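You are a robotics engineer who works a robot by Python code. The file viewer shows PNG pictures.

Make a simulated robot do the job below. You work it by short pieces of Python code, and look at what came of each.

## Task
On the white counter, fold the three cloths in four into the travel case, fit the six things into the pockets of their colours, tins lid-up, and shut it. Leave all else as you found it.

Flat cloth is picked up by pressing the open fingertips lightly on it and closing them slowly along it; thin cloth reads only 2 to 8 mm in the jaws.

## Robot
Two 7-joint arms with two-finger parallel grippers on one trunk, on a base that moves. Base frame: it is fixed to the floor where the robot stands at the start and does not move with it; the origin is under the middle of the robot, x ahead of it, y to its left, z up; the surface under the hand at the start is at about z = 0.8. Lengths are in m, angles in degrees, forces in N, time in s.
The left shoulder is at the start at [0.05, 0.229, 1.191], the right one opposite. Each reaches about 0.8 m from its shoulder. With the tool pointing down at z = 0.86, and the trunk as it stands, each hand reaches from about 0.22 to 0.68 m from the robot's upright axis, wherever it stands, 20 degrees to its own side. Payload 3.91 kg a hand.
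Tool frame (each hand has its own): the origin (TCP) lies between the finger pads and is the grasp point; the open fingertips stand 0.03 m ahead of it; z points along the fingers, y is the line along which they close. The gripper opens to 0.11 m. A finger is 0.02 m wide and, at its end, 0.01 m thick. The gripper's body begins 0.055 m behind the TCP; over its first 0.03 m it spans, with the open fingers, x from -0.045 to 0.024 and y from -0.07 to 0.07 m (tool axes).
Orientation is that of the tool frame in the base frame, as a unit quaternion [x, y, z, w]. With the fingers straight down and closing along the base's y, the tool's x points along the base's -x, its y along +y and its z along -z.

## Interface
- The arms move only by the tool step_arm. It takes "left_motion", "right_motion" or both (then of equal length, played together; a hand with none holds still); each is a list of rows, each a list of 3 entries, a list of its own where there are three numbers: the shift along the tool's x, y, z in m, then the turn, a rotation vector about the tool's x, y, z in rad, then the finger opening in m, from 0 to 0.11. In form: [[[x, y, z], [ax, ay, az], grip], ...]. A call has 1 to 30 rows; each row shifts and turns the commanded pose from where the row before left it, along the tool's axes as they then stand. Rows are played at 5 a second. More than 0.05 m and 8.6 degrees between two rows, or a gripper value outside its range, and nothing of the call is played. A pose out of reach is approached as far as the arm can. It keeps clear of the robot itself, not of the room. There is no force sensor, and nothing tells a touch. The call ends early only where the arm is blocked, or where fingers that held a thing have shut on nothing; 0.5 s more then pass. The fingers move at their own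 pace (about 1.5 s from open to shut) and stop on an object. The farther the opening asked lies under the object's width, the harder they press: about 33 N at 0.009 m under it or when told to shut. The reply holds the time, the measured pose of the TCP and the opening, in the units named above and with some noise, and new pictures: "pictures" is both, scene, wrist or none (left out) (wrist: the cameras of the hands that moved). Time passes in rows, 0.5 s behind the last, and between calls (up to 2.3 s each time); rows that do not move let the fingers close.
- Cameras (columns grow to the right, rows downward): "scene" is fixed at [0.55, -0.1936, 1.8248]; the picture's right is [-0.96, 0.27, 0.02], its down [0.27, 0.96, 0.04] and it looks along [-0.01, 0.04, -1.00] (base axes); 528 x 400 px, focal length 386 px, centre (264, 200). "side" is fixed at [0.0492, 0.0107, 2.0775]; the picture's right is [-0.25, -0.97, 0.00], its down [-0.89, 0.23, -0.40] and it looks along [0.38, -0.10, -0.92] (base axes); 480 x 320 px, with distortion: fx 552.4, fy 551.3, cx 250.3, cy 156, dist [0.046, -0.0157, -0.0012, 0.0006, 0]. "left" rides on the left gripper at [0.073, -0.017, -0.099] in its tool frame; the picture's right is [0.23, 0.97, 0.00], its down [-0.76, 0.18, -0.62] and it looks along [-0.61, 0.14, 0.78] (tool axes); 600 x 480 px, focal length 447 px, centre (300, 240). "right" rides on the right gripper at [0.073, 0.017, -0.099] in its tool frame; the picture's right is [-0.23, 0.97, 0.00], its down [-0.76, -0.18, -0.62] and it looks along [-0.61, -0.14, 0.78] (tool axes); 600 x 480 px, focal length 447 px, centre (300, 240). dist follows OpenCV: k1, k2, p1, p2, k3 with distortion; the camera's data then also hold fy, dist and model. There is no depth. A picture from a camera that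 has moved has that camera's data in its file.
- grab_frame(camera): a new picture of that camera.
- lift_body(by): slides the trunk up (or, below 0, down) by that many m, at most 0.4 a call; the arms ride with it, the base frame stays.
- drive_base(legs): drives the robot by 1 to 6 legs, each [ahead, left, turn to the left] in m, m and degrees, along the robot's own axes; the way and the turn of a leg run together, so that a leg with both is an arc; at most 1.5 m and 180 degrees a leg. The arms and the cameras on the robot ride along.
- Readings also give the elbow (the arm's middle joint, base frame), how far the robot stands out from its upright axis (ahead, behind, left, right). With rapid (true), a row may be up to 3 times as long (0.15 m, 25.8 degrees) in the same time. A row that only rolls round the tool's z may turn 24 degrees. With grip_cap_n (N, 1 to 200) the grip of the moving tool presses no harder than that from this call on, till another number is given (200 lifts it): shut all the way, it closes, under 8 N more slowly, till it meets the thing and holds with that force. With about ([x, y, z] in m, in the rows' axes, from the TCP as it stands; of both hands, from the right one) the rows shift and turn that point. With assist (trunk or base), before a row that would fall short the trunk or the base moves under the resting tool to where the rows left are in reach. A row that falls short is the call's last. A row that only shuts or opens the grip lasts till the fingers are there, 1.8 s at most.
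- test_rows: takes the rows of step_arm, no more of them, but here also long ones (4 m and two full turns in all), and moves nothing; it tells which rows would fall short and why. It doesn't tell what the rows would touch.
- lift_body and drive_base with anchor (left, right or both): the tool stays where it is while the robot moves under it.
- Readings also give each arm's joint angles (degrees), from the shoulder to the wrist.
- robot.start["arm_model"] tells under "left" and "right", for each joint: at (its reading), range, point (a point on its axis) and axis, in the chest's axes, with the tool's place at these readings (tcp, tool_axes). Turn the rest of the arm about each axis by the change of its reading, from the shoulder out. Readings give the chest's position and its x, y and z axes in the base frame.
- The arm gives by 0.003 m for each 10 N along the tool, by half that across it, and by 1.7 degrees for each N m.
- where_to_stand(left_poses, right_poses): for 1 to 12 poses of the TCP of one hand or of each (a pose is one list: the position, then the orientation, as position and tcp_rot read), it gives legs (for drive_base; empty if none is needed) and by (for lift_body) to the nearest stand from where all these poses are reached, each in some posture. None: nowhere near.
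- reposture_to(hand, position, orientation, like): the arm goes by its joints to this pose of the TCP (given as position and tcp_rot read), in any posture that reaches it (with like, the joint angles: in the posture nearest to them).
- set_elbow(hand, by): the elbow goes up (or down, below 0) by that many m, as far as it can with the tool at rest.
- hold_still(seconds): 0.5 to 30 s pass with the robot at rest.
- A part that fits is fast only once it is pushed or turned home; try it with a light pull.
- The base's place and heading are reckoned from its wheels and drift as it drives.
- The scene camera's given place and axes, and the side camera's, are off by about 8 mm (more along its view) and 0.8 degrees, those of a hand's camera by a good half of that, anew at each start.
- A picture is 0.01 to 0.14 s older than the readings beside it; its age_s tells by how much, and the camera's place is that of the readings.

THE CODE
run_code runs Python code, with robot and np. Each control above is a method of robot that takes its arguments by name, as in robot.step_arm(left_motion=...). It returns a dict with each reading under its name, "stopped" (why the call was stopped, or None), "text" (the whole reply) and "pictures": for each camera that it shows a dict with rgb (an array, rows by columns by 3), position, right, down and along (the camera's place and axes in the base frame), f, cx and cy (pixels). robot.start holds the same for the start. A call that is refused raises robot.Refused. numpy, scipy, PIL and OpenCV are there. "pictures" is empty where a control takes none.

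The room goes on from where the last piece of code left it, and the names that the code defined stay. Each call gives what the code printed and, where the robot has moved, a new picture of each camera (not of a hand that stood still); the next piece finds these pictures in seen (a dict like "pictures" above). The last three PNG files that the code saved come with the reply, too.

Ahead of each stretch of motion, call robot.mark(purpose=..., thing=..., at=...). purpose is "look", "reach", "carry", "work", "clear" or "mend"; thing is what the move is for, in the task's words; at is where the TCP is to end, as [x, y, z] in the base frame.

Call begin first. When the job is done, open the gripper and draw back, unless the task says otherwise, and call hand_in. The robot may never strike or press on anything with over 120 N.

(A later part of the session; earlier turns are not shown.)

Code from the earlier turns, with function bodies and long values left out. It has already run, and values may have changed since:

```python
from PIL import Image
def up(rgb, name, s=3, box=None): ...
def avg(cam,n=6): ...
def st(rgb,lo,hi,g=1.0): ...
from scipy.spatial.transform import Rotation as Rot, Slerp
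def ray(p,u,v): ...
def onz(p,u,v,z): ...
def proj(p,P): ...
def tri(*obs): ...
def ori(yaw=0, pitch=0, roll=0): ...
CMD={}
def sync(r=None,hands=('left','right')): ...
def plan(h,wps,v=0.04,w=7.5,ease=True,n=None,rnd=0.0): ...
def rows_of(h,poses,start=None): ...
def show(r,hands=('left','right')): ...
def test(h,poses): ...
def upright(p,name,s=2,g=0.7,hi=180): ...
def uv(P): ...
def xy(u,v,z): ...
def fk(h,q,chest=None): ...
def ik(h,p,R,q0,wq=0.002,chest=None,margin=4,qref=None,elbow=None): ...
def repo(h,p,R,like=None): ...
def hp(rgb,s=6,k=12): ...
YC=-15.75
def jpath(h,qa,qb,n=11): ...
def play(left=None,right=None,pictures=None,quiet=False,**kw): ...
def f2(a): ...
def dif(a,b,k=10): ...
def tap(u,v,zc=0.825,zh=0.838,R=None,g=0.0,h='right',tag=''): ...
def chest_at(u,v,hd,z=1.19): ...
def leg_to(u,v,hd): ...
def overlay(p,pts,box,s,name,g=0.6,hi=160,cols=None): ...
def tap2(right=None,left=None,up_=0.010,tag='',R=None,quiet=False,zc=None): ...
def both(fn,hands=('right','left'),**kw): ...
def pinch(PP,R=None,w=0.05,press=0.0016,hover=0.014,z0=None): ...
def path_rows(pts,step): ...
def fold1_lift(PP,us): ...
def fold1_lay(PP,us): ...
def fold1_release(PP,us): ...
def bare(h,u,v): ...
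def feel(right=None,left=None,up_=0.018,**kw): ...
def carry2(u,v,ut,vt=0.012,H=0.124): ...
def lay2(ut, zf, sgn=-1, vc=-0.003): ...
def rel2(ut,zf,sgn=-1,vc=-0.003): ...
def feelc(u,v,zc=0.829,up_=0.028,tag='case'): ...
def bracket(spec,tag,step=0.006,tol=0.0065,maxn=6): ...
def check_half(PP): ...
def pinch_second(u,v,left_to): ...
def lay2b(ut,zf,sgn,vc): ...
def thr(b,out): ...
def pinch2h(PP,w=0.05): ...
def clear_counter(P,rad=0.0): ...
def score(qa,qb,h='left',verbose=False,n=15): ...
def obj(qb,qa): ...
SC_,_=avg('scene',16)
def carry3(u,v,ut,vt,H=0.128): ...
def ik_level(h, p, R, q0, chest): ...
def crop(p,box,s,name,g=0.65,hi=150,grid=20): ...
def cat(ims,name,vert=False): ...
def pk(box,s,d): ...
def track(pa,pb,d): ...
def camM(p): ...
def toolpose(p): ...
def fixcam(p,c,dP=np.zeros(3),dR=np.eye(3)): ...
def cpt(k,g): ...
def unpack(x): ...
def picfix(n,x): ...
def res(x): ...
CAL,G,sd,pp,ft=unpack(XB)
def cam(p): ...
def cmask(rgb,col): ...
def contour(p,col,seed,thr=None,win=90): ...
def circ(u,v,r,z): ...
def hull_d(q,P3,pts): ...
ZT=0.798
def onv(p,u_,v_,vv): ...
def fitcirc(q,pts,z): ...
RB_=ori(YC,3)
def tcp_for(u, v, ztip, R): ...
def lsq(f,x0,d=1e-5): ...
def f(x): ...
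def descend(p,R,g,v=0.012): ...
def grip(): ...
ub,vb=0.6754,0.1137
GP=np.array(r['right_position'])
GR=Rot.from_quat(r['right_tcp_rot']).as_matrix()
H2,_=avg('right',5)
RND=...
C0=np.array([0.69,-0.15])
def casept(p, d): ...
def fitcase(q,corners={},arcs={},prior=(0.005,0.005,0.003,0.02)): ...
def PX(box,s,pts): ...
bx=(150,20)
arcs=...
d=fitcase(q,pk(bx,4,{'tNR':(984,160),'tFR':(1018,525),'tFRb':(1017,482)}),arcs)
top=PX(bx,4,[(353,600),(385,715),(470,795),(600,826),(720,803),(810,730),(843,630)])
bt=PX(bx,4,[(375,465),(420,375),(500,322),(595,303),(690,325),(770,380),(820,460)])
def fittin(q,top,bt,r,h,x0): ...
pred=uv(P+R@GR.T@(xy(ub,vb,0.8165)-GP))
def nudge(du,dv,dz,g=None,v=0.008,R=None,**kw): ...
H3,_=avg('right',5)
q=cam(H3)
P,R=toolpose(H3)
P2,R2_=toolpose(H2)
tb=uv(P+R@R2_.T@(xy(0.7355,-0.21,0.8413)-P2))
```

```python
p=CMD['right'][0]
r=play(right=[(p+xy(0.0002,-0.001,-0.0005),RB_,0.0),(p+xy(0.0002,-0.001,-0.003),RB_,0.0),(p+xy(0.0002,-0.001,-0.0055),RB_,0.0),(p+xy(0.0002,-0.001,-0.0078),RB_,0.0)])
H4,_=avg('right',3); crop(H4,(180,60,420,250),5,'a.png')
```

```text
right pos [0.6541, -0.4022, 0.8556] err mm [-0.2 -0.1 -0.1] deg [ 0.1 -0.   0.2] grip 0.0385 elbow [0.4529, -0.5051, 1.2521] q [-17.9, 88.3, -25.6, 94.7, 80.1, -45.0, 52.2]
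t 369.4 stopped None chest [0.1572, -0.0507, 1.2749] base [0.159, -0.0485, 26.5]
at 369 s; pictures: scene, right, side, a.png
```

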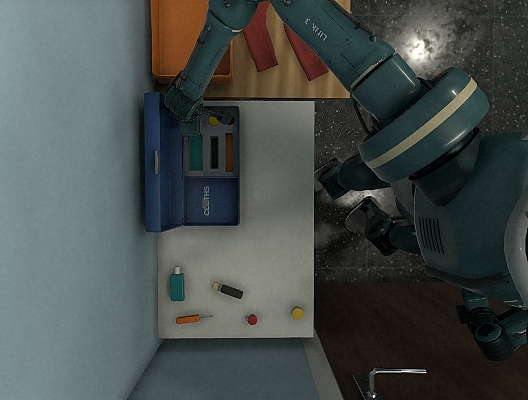

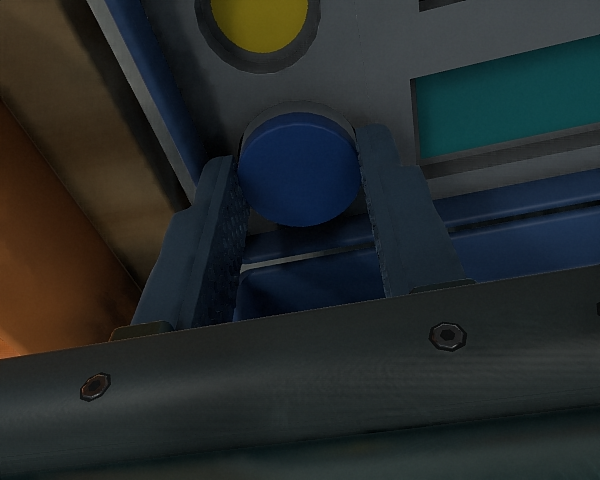

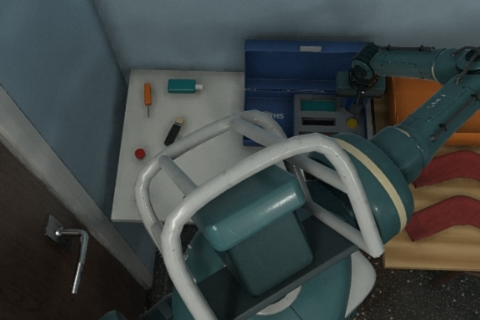

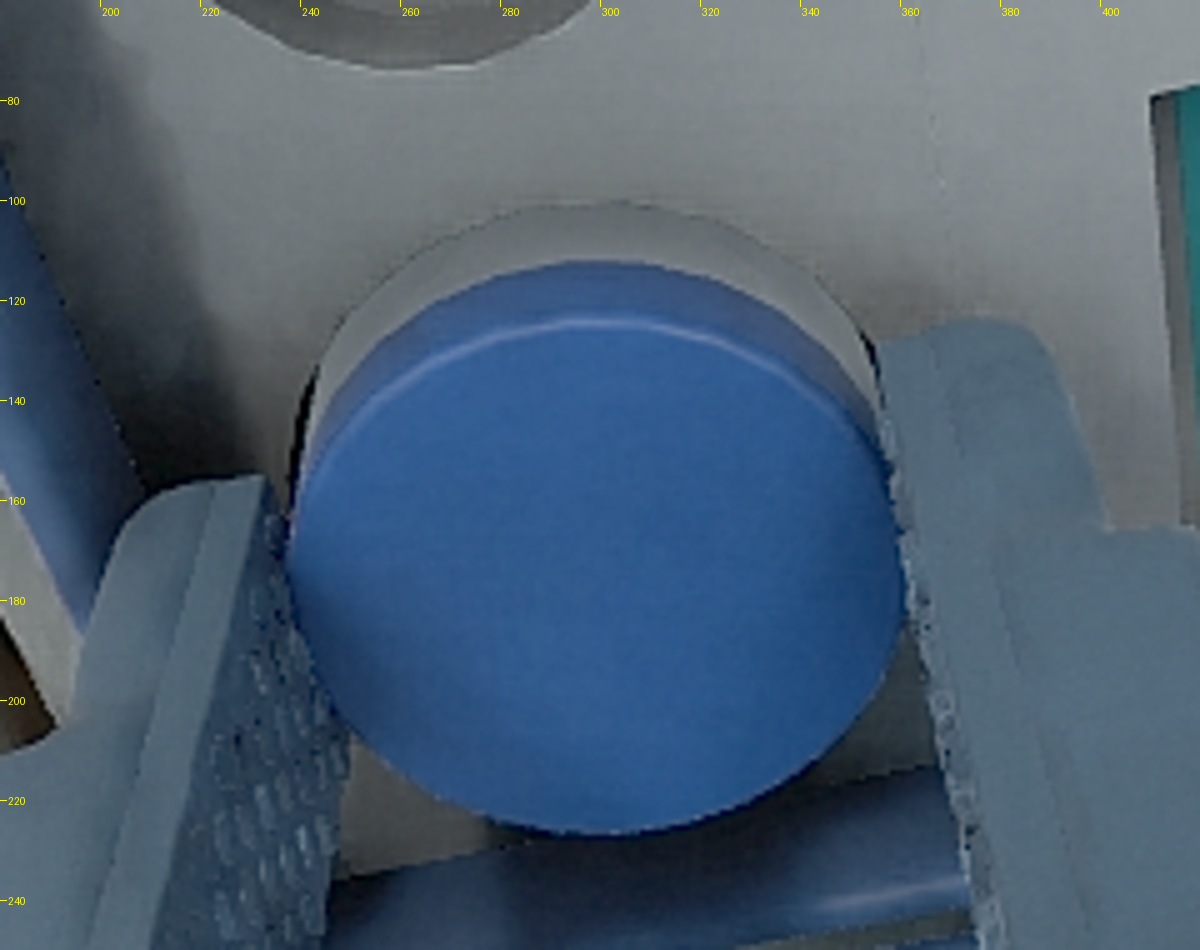

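```python
p=CMD['right'][0]
r=play(right=[(p+xy(0,0,-0.002),RB_,0.0)],quiet=True); print(r['right_position'][2]-CMD['right'][0][2])
robot.mark(purpose='clear',thing='blue tin',at=(p+xy(-0.03,0.03,0.05)).tolist())
r=play(right=[(p+xy(0,0.0008,-0.002),RB_,0.0435),(p+xy(0,0.001,-0.002),RB_,0.0435),(p+xy(0,0.001,0.004),RB_,0.0435),(p+xy(0,0.001,0.016),RB_,0.0435),(p+xy(-0.01,0.008,0.032),RB_,0.048),(p+xy(-0.035,0.025,0.045),RB_,0.048),(p+xy(-0.06,0.045,0.05),RB_,0.048),(p+xy(-0.07,0.055,0.05),RB_,0.048)])
H5,_=avg('right',5); crop(H5,(0,0,600,360),2.5,'a.png')
OFF=np.array([-0.005,0.004,0])
for nm,col,sd_ in (('yellow','yellow',(297,313)),('red','red',(252,320)),('blue','blue',(219,242))):
    c=contour(SC_,col,sd_); print(nm,fitcirc(SC_,c,0.816))
```

```text
-0.0002588860426371298
right pos [0.6018, -0.3307, 0.9058] err mm [-0.  -0.5  0.1] deg [ 0.1 -0.   0.3] grip 0.0475 elbow [0.4699, -0.4929, 1.3148] q [-18.3, 100.6, -28.4, 117.2, 71.3, -43.3, 78.1]
t 372.1 stopped None chest [0.1572, -0.0507, 1.2749] base [0.159, -0.0485, 26.5]
yellow [0.4752 0.3004 0.0161]
red [0.5948 0.3177 0.0124]
blue [0.6817 0.1112 0.0188]
at 372 s; pictures: scene, right, side, a.png
```

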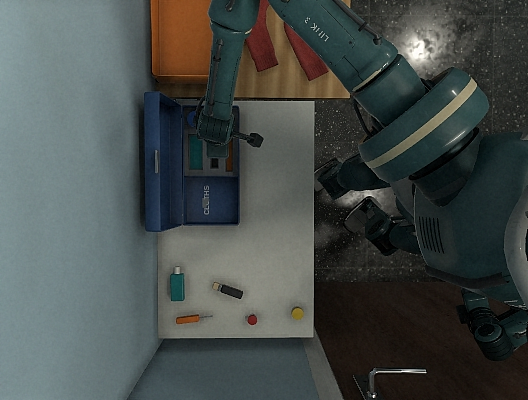

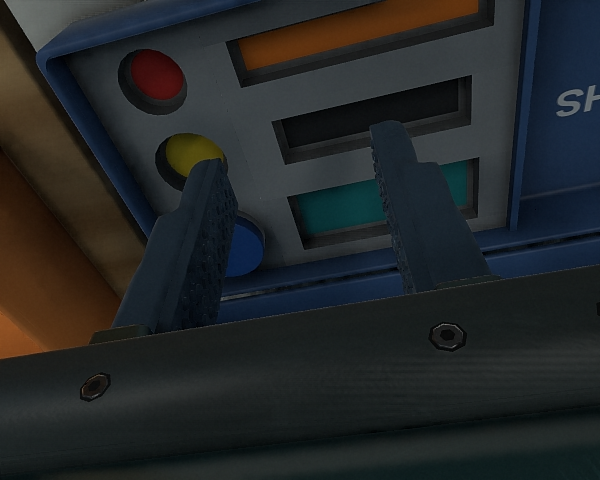

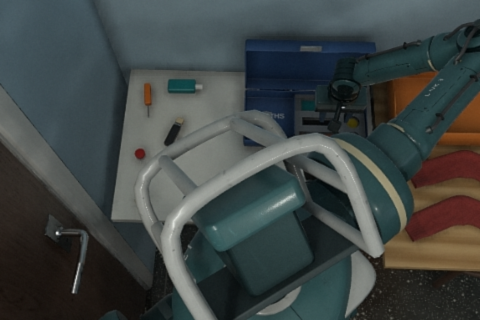

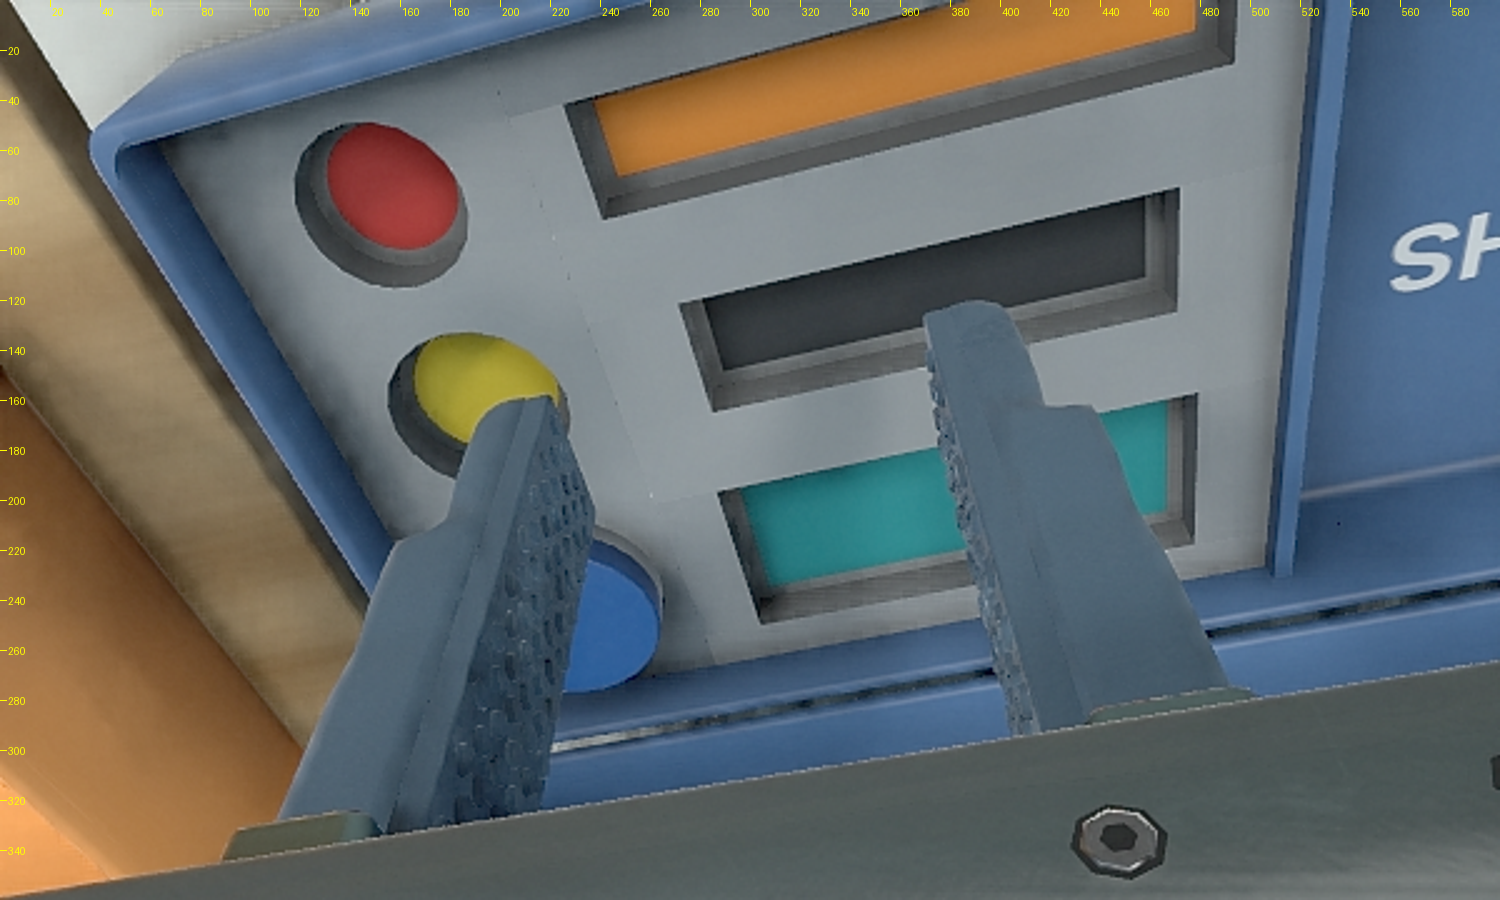

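```python
q=cam(H5); bx=(0,0)
cs=pk(bx,2.5,{'oNR':(564,104),'oFR':(605,219),'oFL':(1233,63),'kNR':(678,304),'kFR':(714,412),'kNL':(1180,187),'kFL':(1176,310),'tNR':(717,492),'tFR':(761,625),'tNL':(1198,393),'tFL':(1194,544)})
d5=fitcase(q,cs)
def incase(P,d):
    p=uv(P); c,s_=np.cos(-d[3]),np.sin(-d[3]); a=p[:2]-C0-d[:2]; return np.array([C0[0]+c*a[0]-s_*a[1],C0[1]+s_*a[0]+c*a[1]])
for k,a in cs.items(): print(k,incase(onz(q,*a,G[15]+d5[2]),d5),uv(cpt(k,G))[:2])
for k,pts in (('red',[(295,190),(312,145),(362,123),(425,143),(460,188),(467,230),(445,272),(400,288),(350,272),(310,232)]),('yellow',[(388,397),(402,355),(460,332),(520,345),(558,382),(569,420),(410,445),(455,478)])):
    c=fitcirc(q,PX(bx,2.5,pts),G[15]+d5[2]); print(k,c,incase(xy(c[0],c[1],0),d5))
uy,vy=0.4752-0.0063,0.3004+0.0025
seq=plan('right',[(xy(0.60,0.0,0.905),RB_,0.052),(xy(0.50,0.24,0.895),RB_),(tcp_for(uy,vy,ZT+0.045,RB_),RB_)],v=0.04,rnd=1)
test('right',seq+plan('right',[(tcp_for(uy,vy,ZT+0.01,RB_),RB_)],n=1))
```

```text
case shift mm [ 1.4 -1.8  0.6] yaw 0.46 rms 1.01
oNR [ 0.6404 -0.1751] [ 0.6403 -0.1752]
oFR [ 0.6595 -0.1748] [ 0.6592 -0.1752]
oFL [ 0.6593 -0.0734] [ 0.6592 -0.0735]
kNR [ 0.6772 -0.1672] [ 0.6772 -0.1666]
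kFR [ 0.7003 -0.1668] [ 0.7003 -0.1666]
kNL [ 0.6772 -0.0811] [ 0.6772 -0.0813]
kFL [ 0.6999 -0.0815] [ 0.7003 -0.0813]
tNR [ 0.7185 -0.171 ] [ 0.7187 -0.1705]
tFR [ 0.7564 -0.1709] [ 0.7564 -0.1705]
tNL [ 0.7185 -0.0772] [ 0.7187 -0.0772]
tFL [ 0.7563 -0.0771] [ 0.7564 -0.0772]
red [ 0.6509 -0.2119  0.0138] [ 0.649  -0.2098]
yellow [ 0.6912 -0.2115  0.0168] [ 0.6893 -0.2097]
every row is in reach
at 372 s; pictures: scene, side
```

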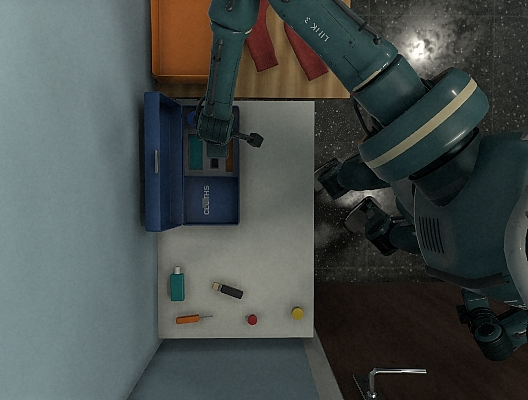

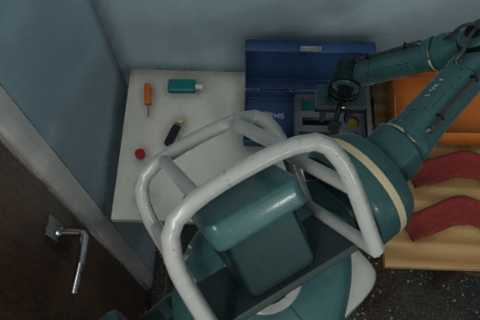

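```python
def testlong(wps):
    poses=[(np.array(p),R,CMD['right'][2]) for p,R in wps]; r=robot.test_rows(right_motion=rows_of('right',poses)); print(r['text'])
RBo=ori(YC,15)
wl=[(xy(0.60,0.0,0.905),RB_),(xy(0.469,0.303,0.88),RB_),(xy(0.469,0.303,0.838),RB_),(xy(0.48,0.28,0.90),RB_),(xy(0.69,-0.21,0.89),RB_),(xy(0.69,-0.21,0.85),RB_),(xy(0.68,-0.19,0.90),RB_),(xy(0.588,0.32,0.88),RB_),(xy(0.588,0.32,0.838),RB_),(xy(0.588,0.30,0.90),RB_),(xy(0.65,-0.21,0.89),RB_),(xy(0.65,-0.21,0.85),RB_),(xy(0.65,-0.19,0.90),RB_),(xy(0.78,0.215,0.88),RBo),(xy(0.78,0.215,0.835),RBo)]
testlong(wl)
```

```text
every row is in reach
at 372 s; pictures: scene, side
```

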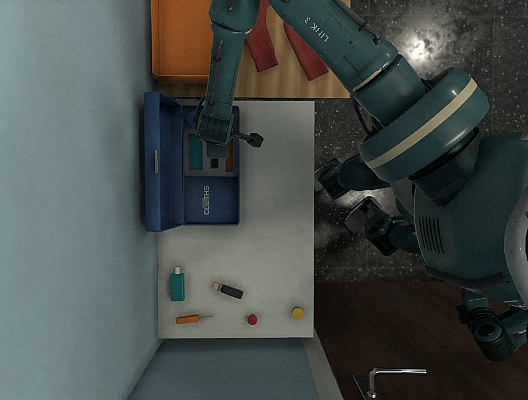

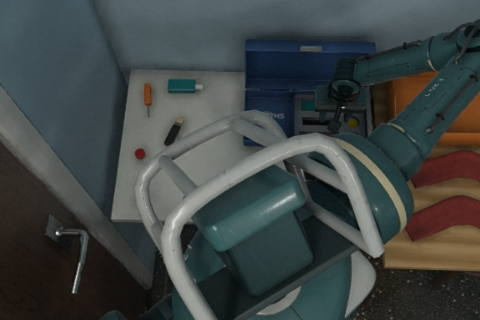

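```python
robot.mark(purpose='reach',thing='yellow tin',at=tcp_for(uy,vy,ZT+0.011,RB_).tolist())
r=play(right=seq); print(uv(r['right_elbow']))
H6,_=avg('right',4); crop(H6,(180,20,460,260),4,'a.png')
```

```text
right pos [0.5316, 0.1638, 0.8735] err mm [-0.4 -0.9  0.5] deg [-0.1 -0.1 -0.1] grip 0.0506 elbow [0.4681, -0.1269, 1.0321] q [36.5, -0.9, -55.5, 77.3, 26.1, -99.7, 96.6]
t 375.6 stopped None chest [0.1575, -0.0506, 1.274] base [0.159, -0.0485, 26.5]
[0.485  0.0049 1.0321]
at 376 s; pictures: scene, right, side, a.png
```

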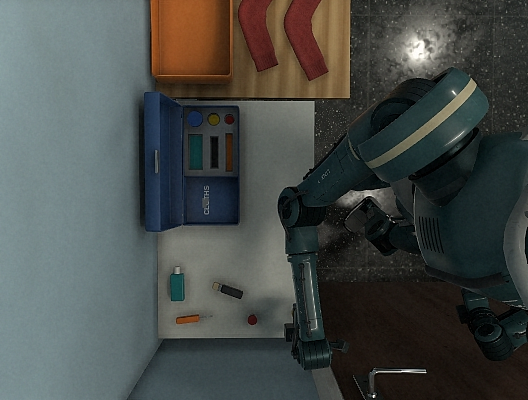

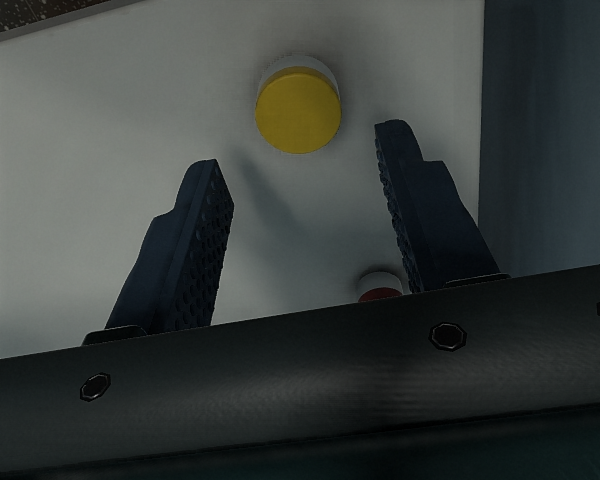

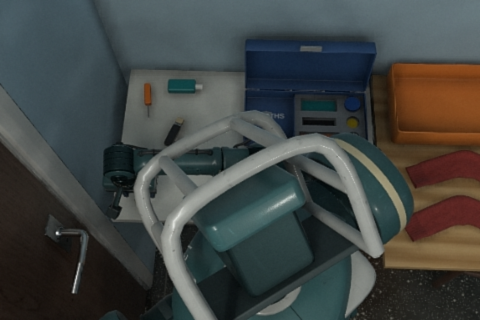

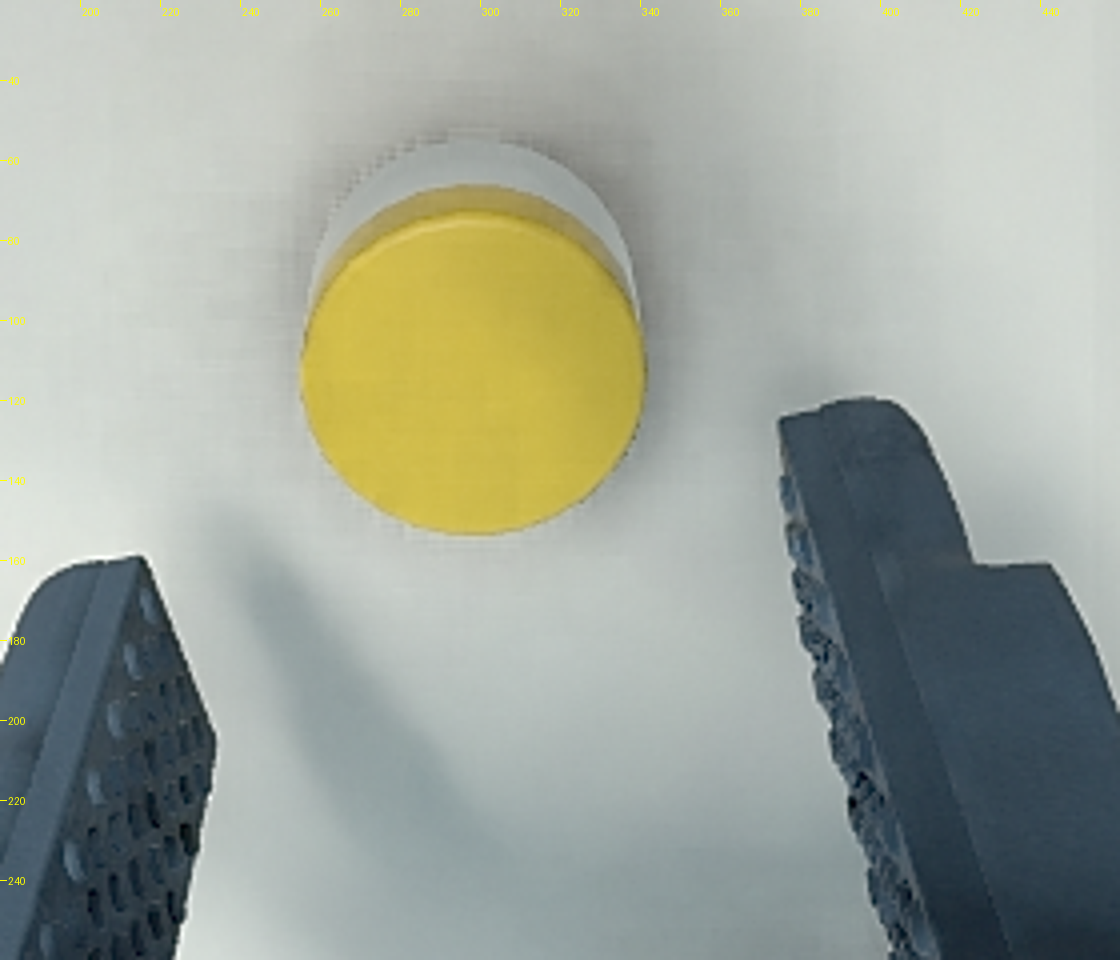

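```python
def fit_tin_free(p,col,seed,bpts,r,x0):
    q=cam(p); c=contour(p,col,seed)
    def f(x):
        u,v,zt,hl,zb=x
        return np.concatenate([hull_d(q,np.vstack([circ(u,v,r,zt),circ(u,v,r,zt-hl)]),c),2*hull_d(q,circ(u,v,r,zb),bpts)])
    x,e=lsq(f,np.array([x0[0],x0[1],0.8165,0.0046,0.798])); print(col,'u v top lid bottom',x,'rms',round(e,2)); return x
for r_ in (0.0155,0.0157): YT=fit_tin_free(H6,'yellow',(298,112),PX((180,20),4,[(470,138),(385,168),(325,240),(560,165),(615,230)]),r_,(uy,vy))
q=cam(H6); print('counter left edge',[uv(onz(q,*a,0.798)) for a in [(485,5),(478,230)]],'front',[uv(onz(q,*a,0.798)) for a in [(5,40),(140,3)]])
```

```text
yellow u v top lid bottom [0.4625 0.3036 0.8186 0.0059 0.8003] rms 0.43
yellow u v top lid bottom [0.4634 0.3034 0.8167 0.006  0.7981] rms 0.43
counter left edge [array([0.4464, 0.3751, 0.798 ]), array([0.5542, 0.3767, 0.798 ])] front [array([0.4188, 0.204 , 0.798 ]), array([0.4185, 0.2573, 0.798 ])]
at 376 s; pictures: none, as the robot has not moved
```

```python
uy,vy=0.4632,0.3036
r=play(right=descend(tcp_for(uy,vy,0.8085,RB_),RB_,0.046))
r=grip(); GP=np.array(r['right_position']); GR=Rot.from_quat(r['right_tcp_rot']).as_matrix()
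robot.mark(purpose='carry',thing='yellow tin',at=xy(0.69,-0.2115,0.852).tolist())
seq=plan('right',[(tcp_for(uy+0.005,vy-0.005,0.845,RB_),RB_),(xy(0.50,0.22,0.895),RB_),(xy(0.60,-0.08,0.895),RB_),(xy(0.68,-0.195,0.888),RB_),(tcp_for(0.6915,-0.2115,0.842,RB_),RB_)],v=0.036,rnd=0.7)
seq+=[seq[-1]]
test('right',seq)
r=play(right=seq)
H7,_=avg('right',5); crop(H7,(130,20,450,280),4,'a.png')
```

```text
right pos [0.5267, 0.1665, 0.8385] err mm [-0.  -0.4  0. ] deg [-0.1 -0.1 -0.1] grip 0.0475 elbow [0.458, -0.126, 1.026] q [34.6, -1.9, -56.6, 72.1, 24.3, -94.1, 95.9]
t 377.0 stopped None chest [0.1575, -0.0505, 1.274] base [0.159, -0.0485, 26.5]
right pos [0.5266, 0.1665, 0.8385] err mm [-0.1 -0.4  0. ] deg [-0.1 -0.1 -0.1] grip 0.0308 elbow [0.4569, -0.1259, 1.0261] q [34.6, -1.9, -56.7, 72.2, 24.3, -94.1, 95.9]
t 377.8 stopped None chest [0.1575, -0.0505, 1.274] base [0.159, -0.0485, 26.5]
every row is in reach
right pos [0.6068, -0.3919, 0.8714] err mm [ 0.2 -1.1 -0.6] deg [-0.   0.1  0.3] grip 0.0308 elbow [0.4759, -0.4882, 1.318] q [-25.3, 102.4, -32.2, 107.1, 78.4, -30.2, 66.9]
t 382.0 stopped None chest [0.1576, -0.0507, 1.2743] base [0.159, -0.0485, 26.5]
at 382 s; pictures: scene, right, side, a.png
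```

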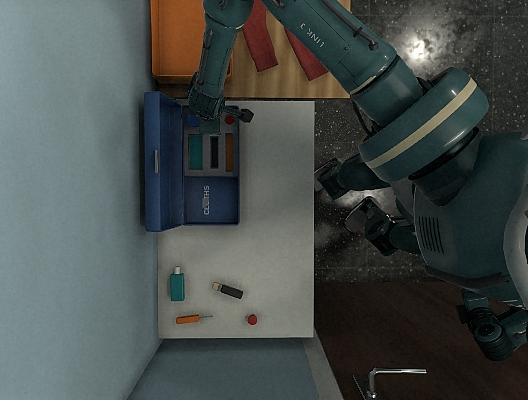

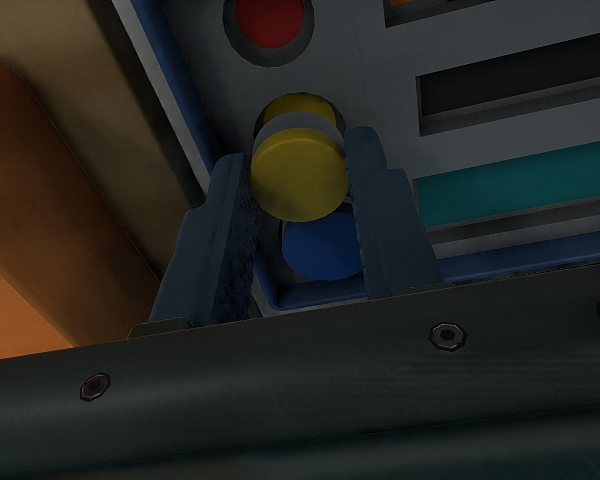

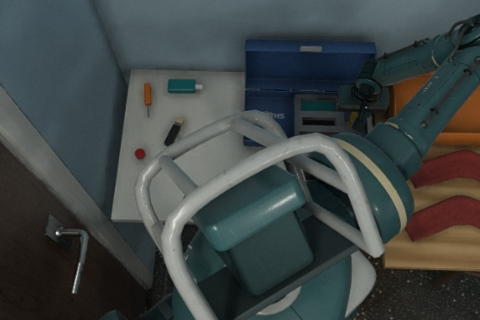

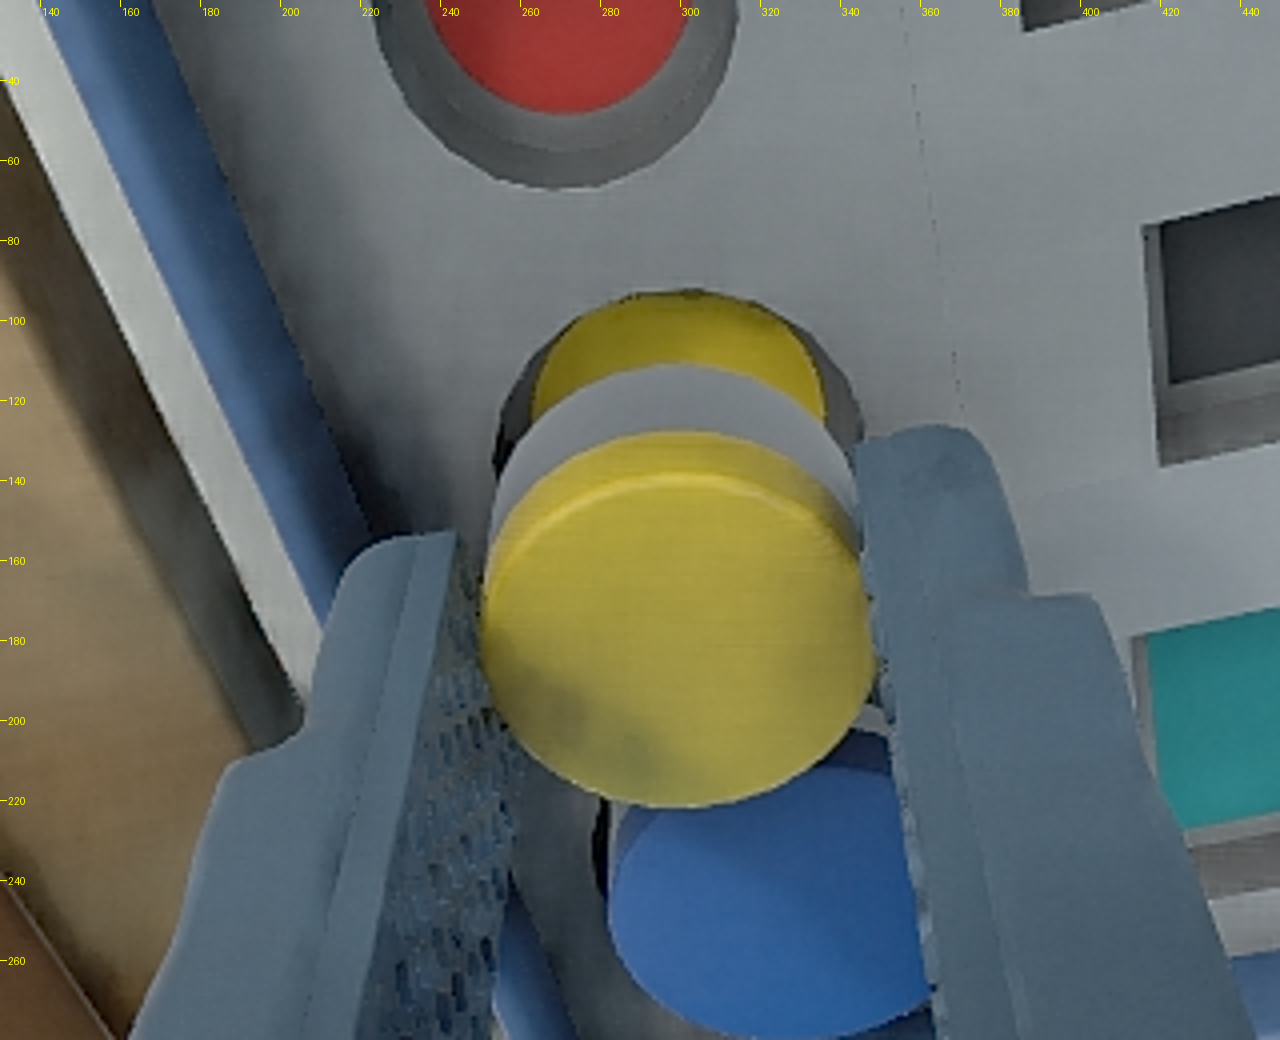

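```python
box=(130,20,430,240); s=4
q=cam(H7)
rim=PX(box,s,[(493,460),(502,405),(532,355),(575,317),(630,294),(695,289),(755,302),(805,333),(845,380),(863,425)])
bt=PX(box,s,[(497,505),(530,435),(595,383),(675,363),(760,380),(820,430),(850,490)])
top=PX(box,s,[(482,630),(505,715),(575,780),(680,807),(780,785),(845,730),(873,650)])
print('rim',fitcirc(q,rim,0.820))
RND['yellow']=np.array([0.6893,-0.2097,0.0168]); RND['red']=np.array([0.649,-0.2098,0.0138])
d6=fitcase(q,pk(box,s,{'oFR':(1023,33),'kNR':(1141,226),'kFR':(1160,467),'tNR':(1130,637)}),{'yellow':rim})
print(uv(casept([RND['yellow'][0],RND['yellow'][1],G[15]],d6)[0]))
Pn,Rn=toolpose(H7)
pred=Pn+Rn@(GR.T@(xy(0.4632,0.3036,0.817)-GP)); print('pred top',uv(pred))
x=fittin(q,top,bt,0.0157,0.0185,uv(pred))
crop(H7,box,s,'a.png')
```

```text
rim [ 0.692  -0.212   0.0171]
case shift mm [ 2.3 -2.3  0.2] yaw 0.15 rms 0.82
[ 0.6917 -0.212   0.8198]
pred top [ 0.6919 -0.2118  0.8497]
tin top [ 0.6924 -0.2125  0.8493] bottom [ 0.6923 -0.2126] 0.8307500887184087 rms 0.47
at 382 s; pictures: a.png
```

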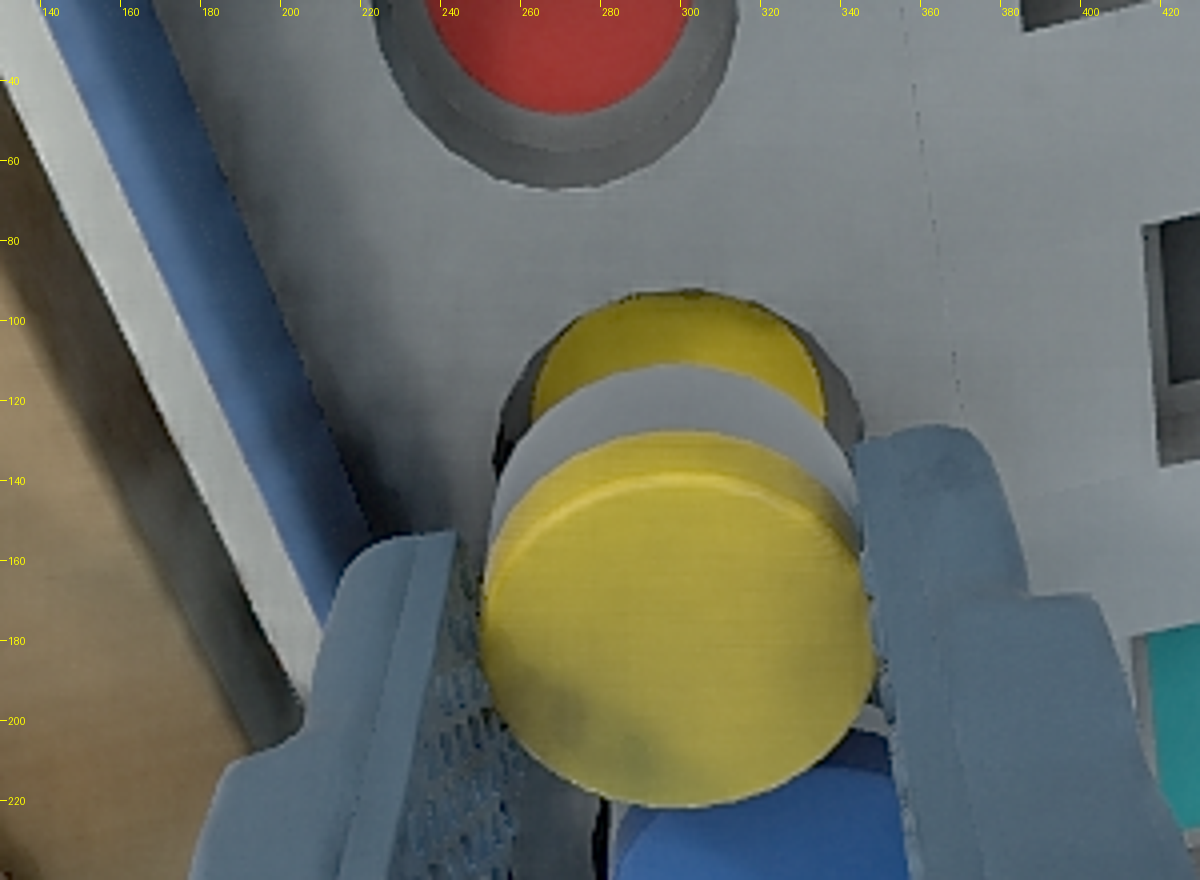

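```python
p0=CMD['right'][0].copy()
p1=p0+xy(-0.0004,0.0006,-0.007); p2=p0+xy(-0.0004,0.0006,-0.0188)
robot.mark(purpose='carry',thing='yellow tin',at=[float(a) for a in p2])
r=play(right=plan('right',[(p1,None,None),(p2,None,None)],v=0.006))
H8,_=avg('right',4)
Pn,Rn=toolpose(H8); print(uv(Pn),uv(CMD['right'][0]))
crop(H8,(130,20,430,240),4,'a.png')
```

```text
right pos [0.6063, -0.3909, 0.852] err mm [-0.1 -0.8 -1.2] deg [-0.   0.1  0.2] grip 0.0308 elbow [0.467, -0.497, 1.29] q [-26.2, 96.7, -29.3, 104.6, 74.6, -33.5, 66.5]
t 383.2 stopped None chest [0.1575, -0.0505, 1.2743] base [0.159, -0.0485, 26.5]
[ 0.6895 -0.2112  0.8519] [ 0.6895 -0.2109  0.8532]
at 383 s; pictures: scene, right, side, a.png
```

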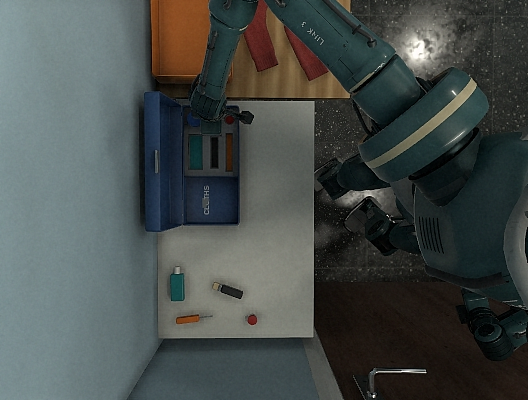

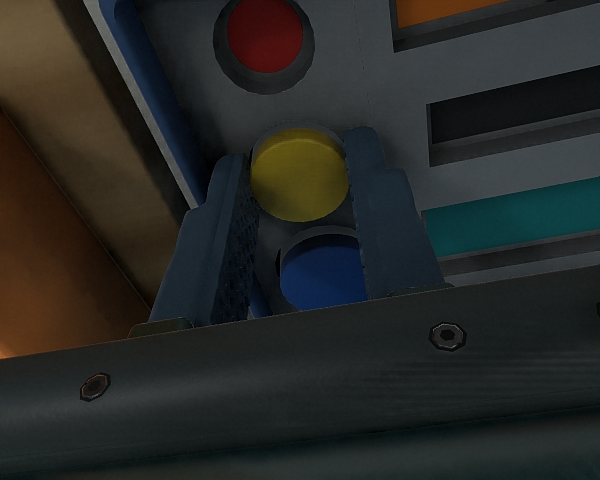

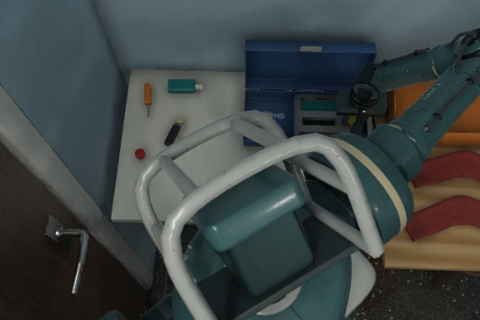

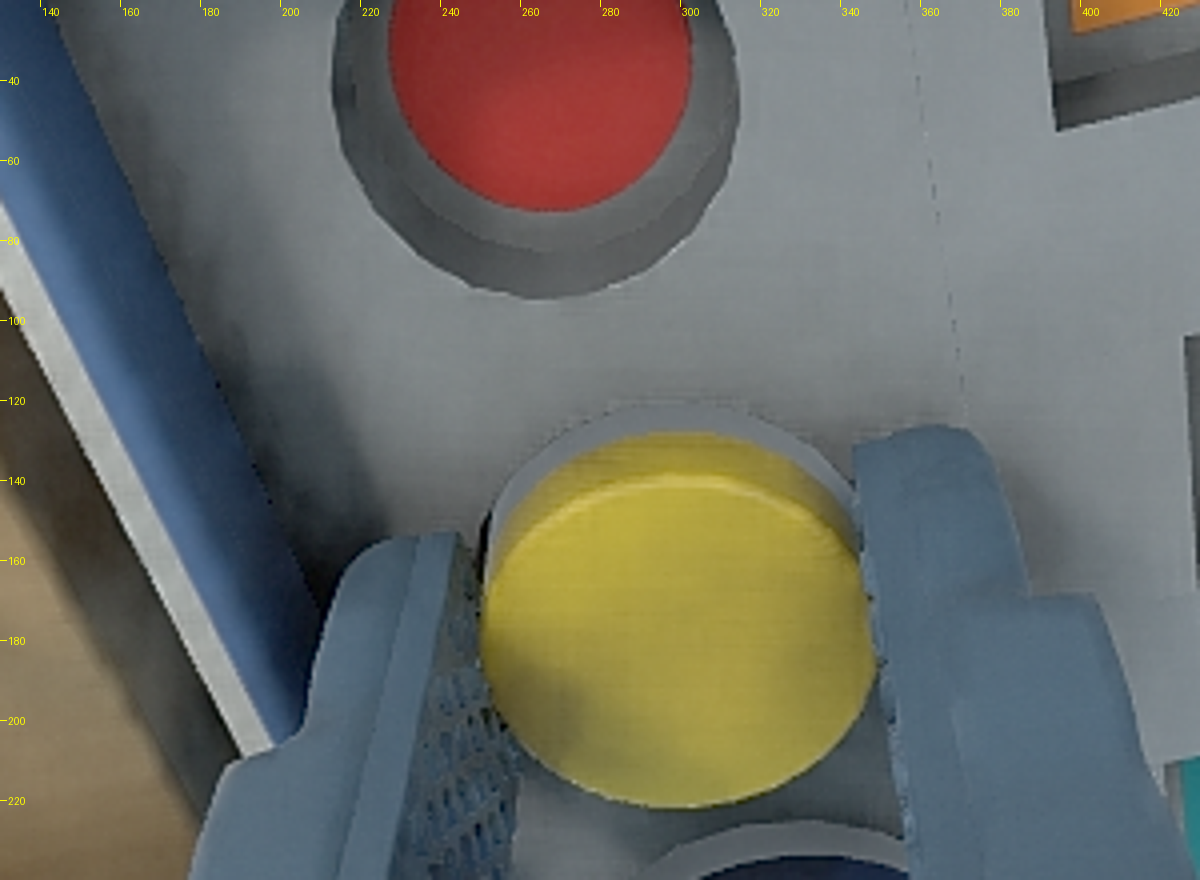

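```python
p0=CMD['right'][0].copy()
robot.mark(purpose='clear',thing='yellow tin',at=[float(a) for a in p0+[0,0,0.04]])
play(right=[(p0,RB_,0.036)],quiet=True)
up=p0+np.array([0,0,0.032])
poses=plan('right',[(up,None,None)],v=0.016)
r=play(right=poses,pictures='wrist'); H9=r['pictures']['right']
tgt=tcp_for(0.585,0.321,ZT+0.045,RB_)
poses=plan('right',[(xy(0.66,-0.15,0.90),RB_,0.04),(xy(0.59,0.22,0.90),RB_,0.048),(tgt,RB_,0.048)],v=0.045,rnd=1.0)
print(test('right',poses))
crop(H9,(100,0,500,300),3,'a.png')
```

```text
right pos [0.6061, -0.3908, 0.8838] err mm [-0.3 -0.7 -1.4] deg [-0.1  0.1 -0.1] grip 0.0356 elbow [0.4791, -0.4832, 1.333] q [-23.9, 105.5, -34.1, 108.9, 80.3, -28.9, 66.6]
t 385.0 stopped None chest [0.1575, -0.0505, 1.2743] base [0.159, -0.0485, 26.5]
every row is in reach
{'stopped': None, 'text': 'every row is in reach', 'every row is in reach': '', 'pictures': {}}
at 385 s; pictures: scene, right, side, a.png
```

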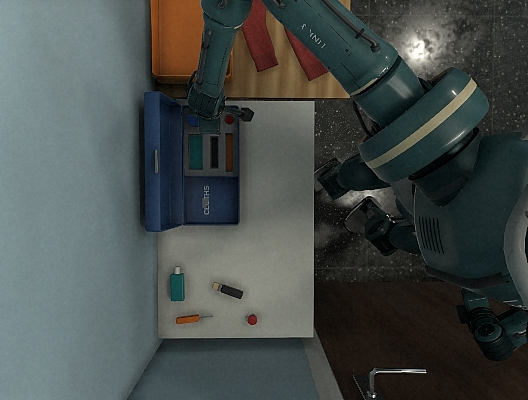

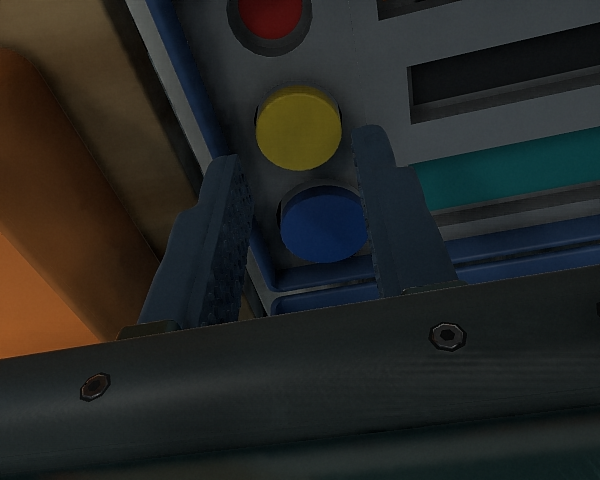

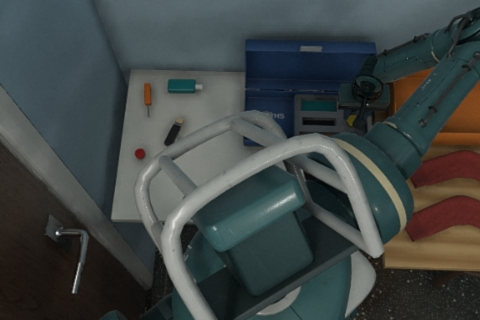

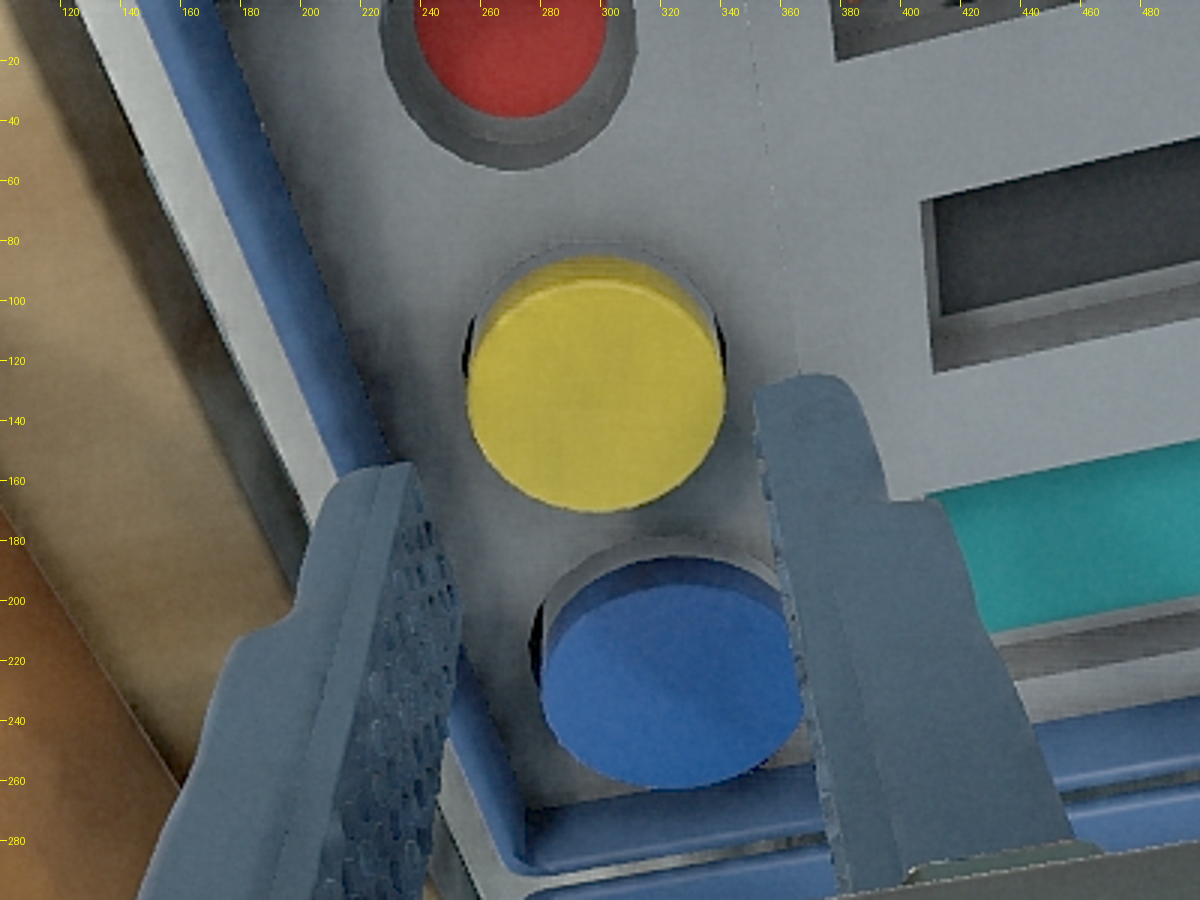

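```python
robot.mark(purpose='reach',thing='red tin',at=[float(a) for a in tcp_for(0.585,0.321,ZT+0.010,RB_)])
r=play(right=poses)
R1,_=avg('right',5)
crop(R1,(170,0,430,200),4.6,'a.png')
Image.fromarray(st(R1['rgb'],0,150,0.65)).resize((1200,960),Image.BICUBIC).save('b.png')
```

```text
right pos [0.6484, 0.1501, 0.8727] err mm [-0.3 -0.5 -0.3] deg [ 0. -0.  0.] grip 0.0486 elbow [0.5062, -0.117, 1.0698] q [46.0, 0.3, -48.7, 58.0, 29.9, -91.3, 81.5]
t 388.2 stopped None chest [0.1574, -0.0503, 1.2757] base [0.159, -0.0485, 26.5]
at 388 s; pictures: scene, right, side, a.png, b.png
```

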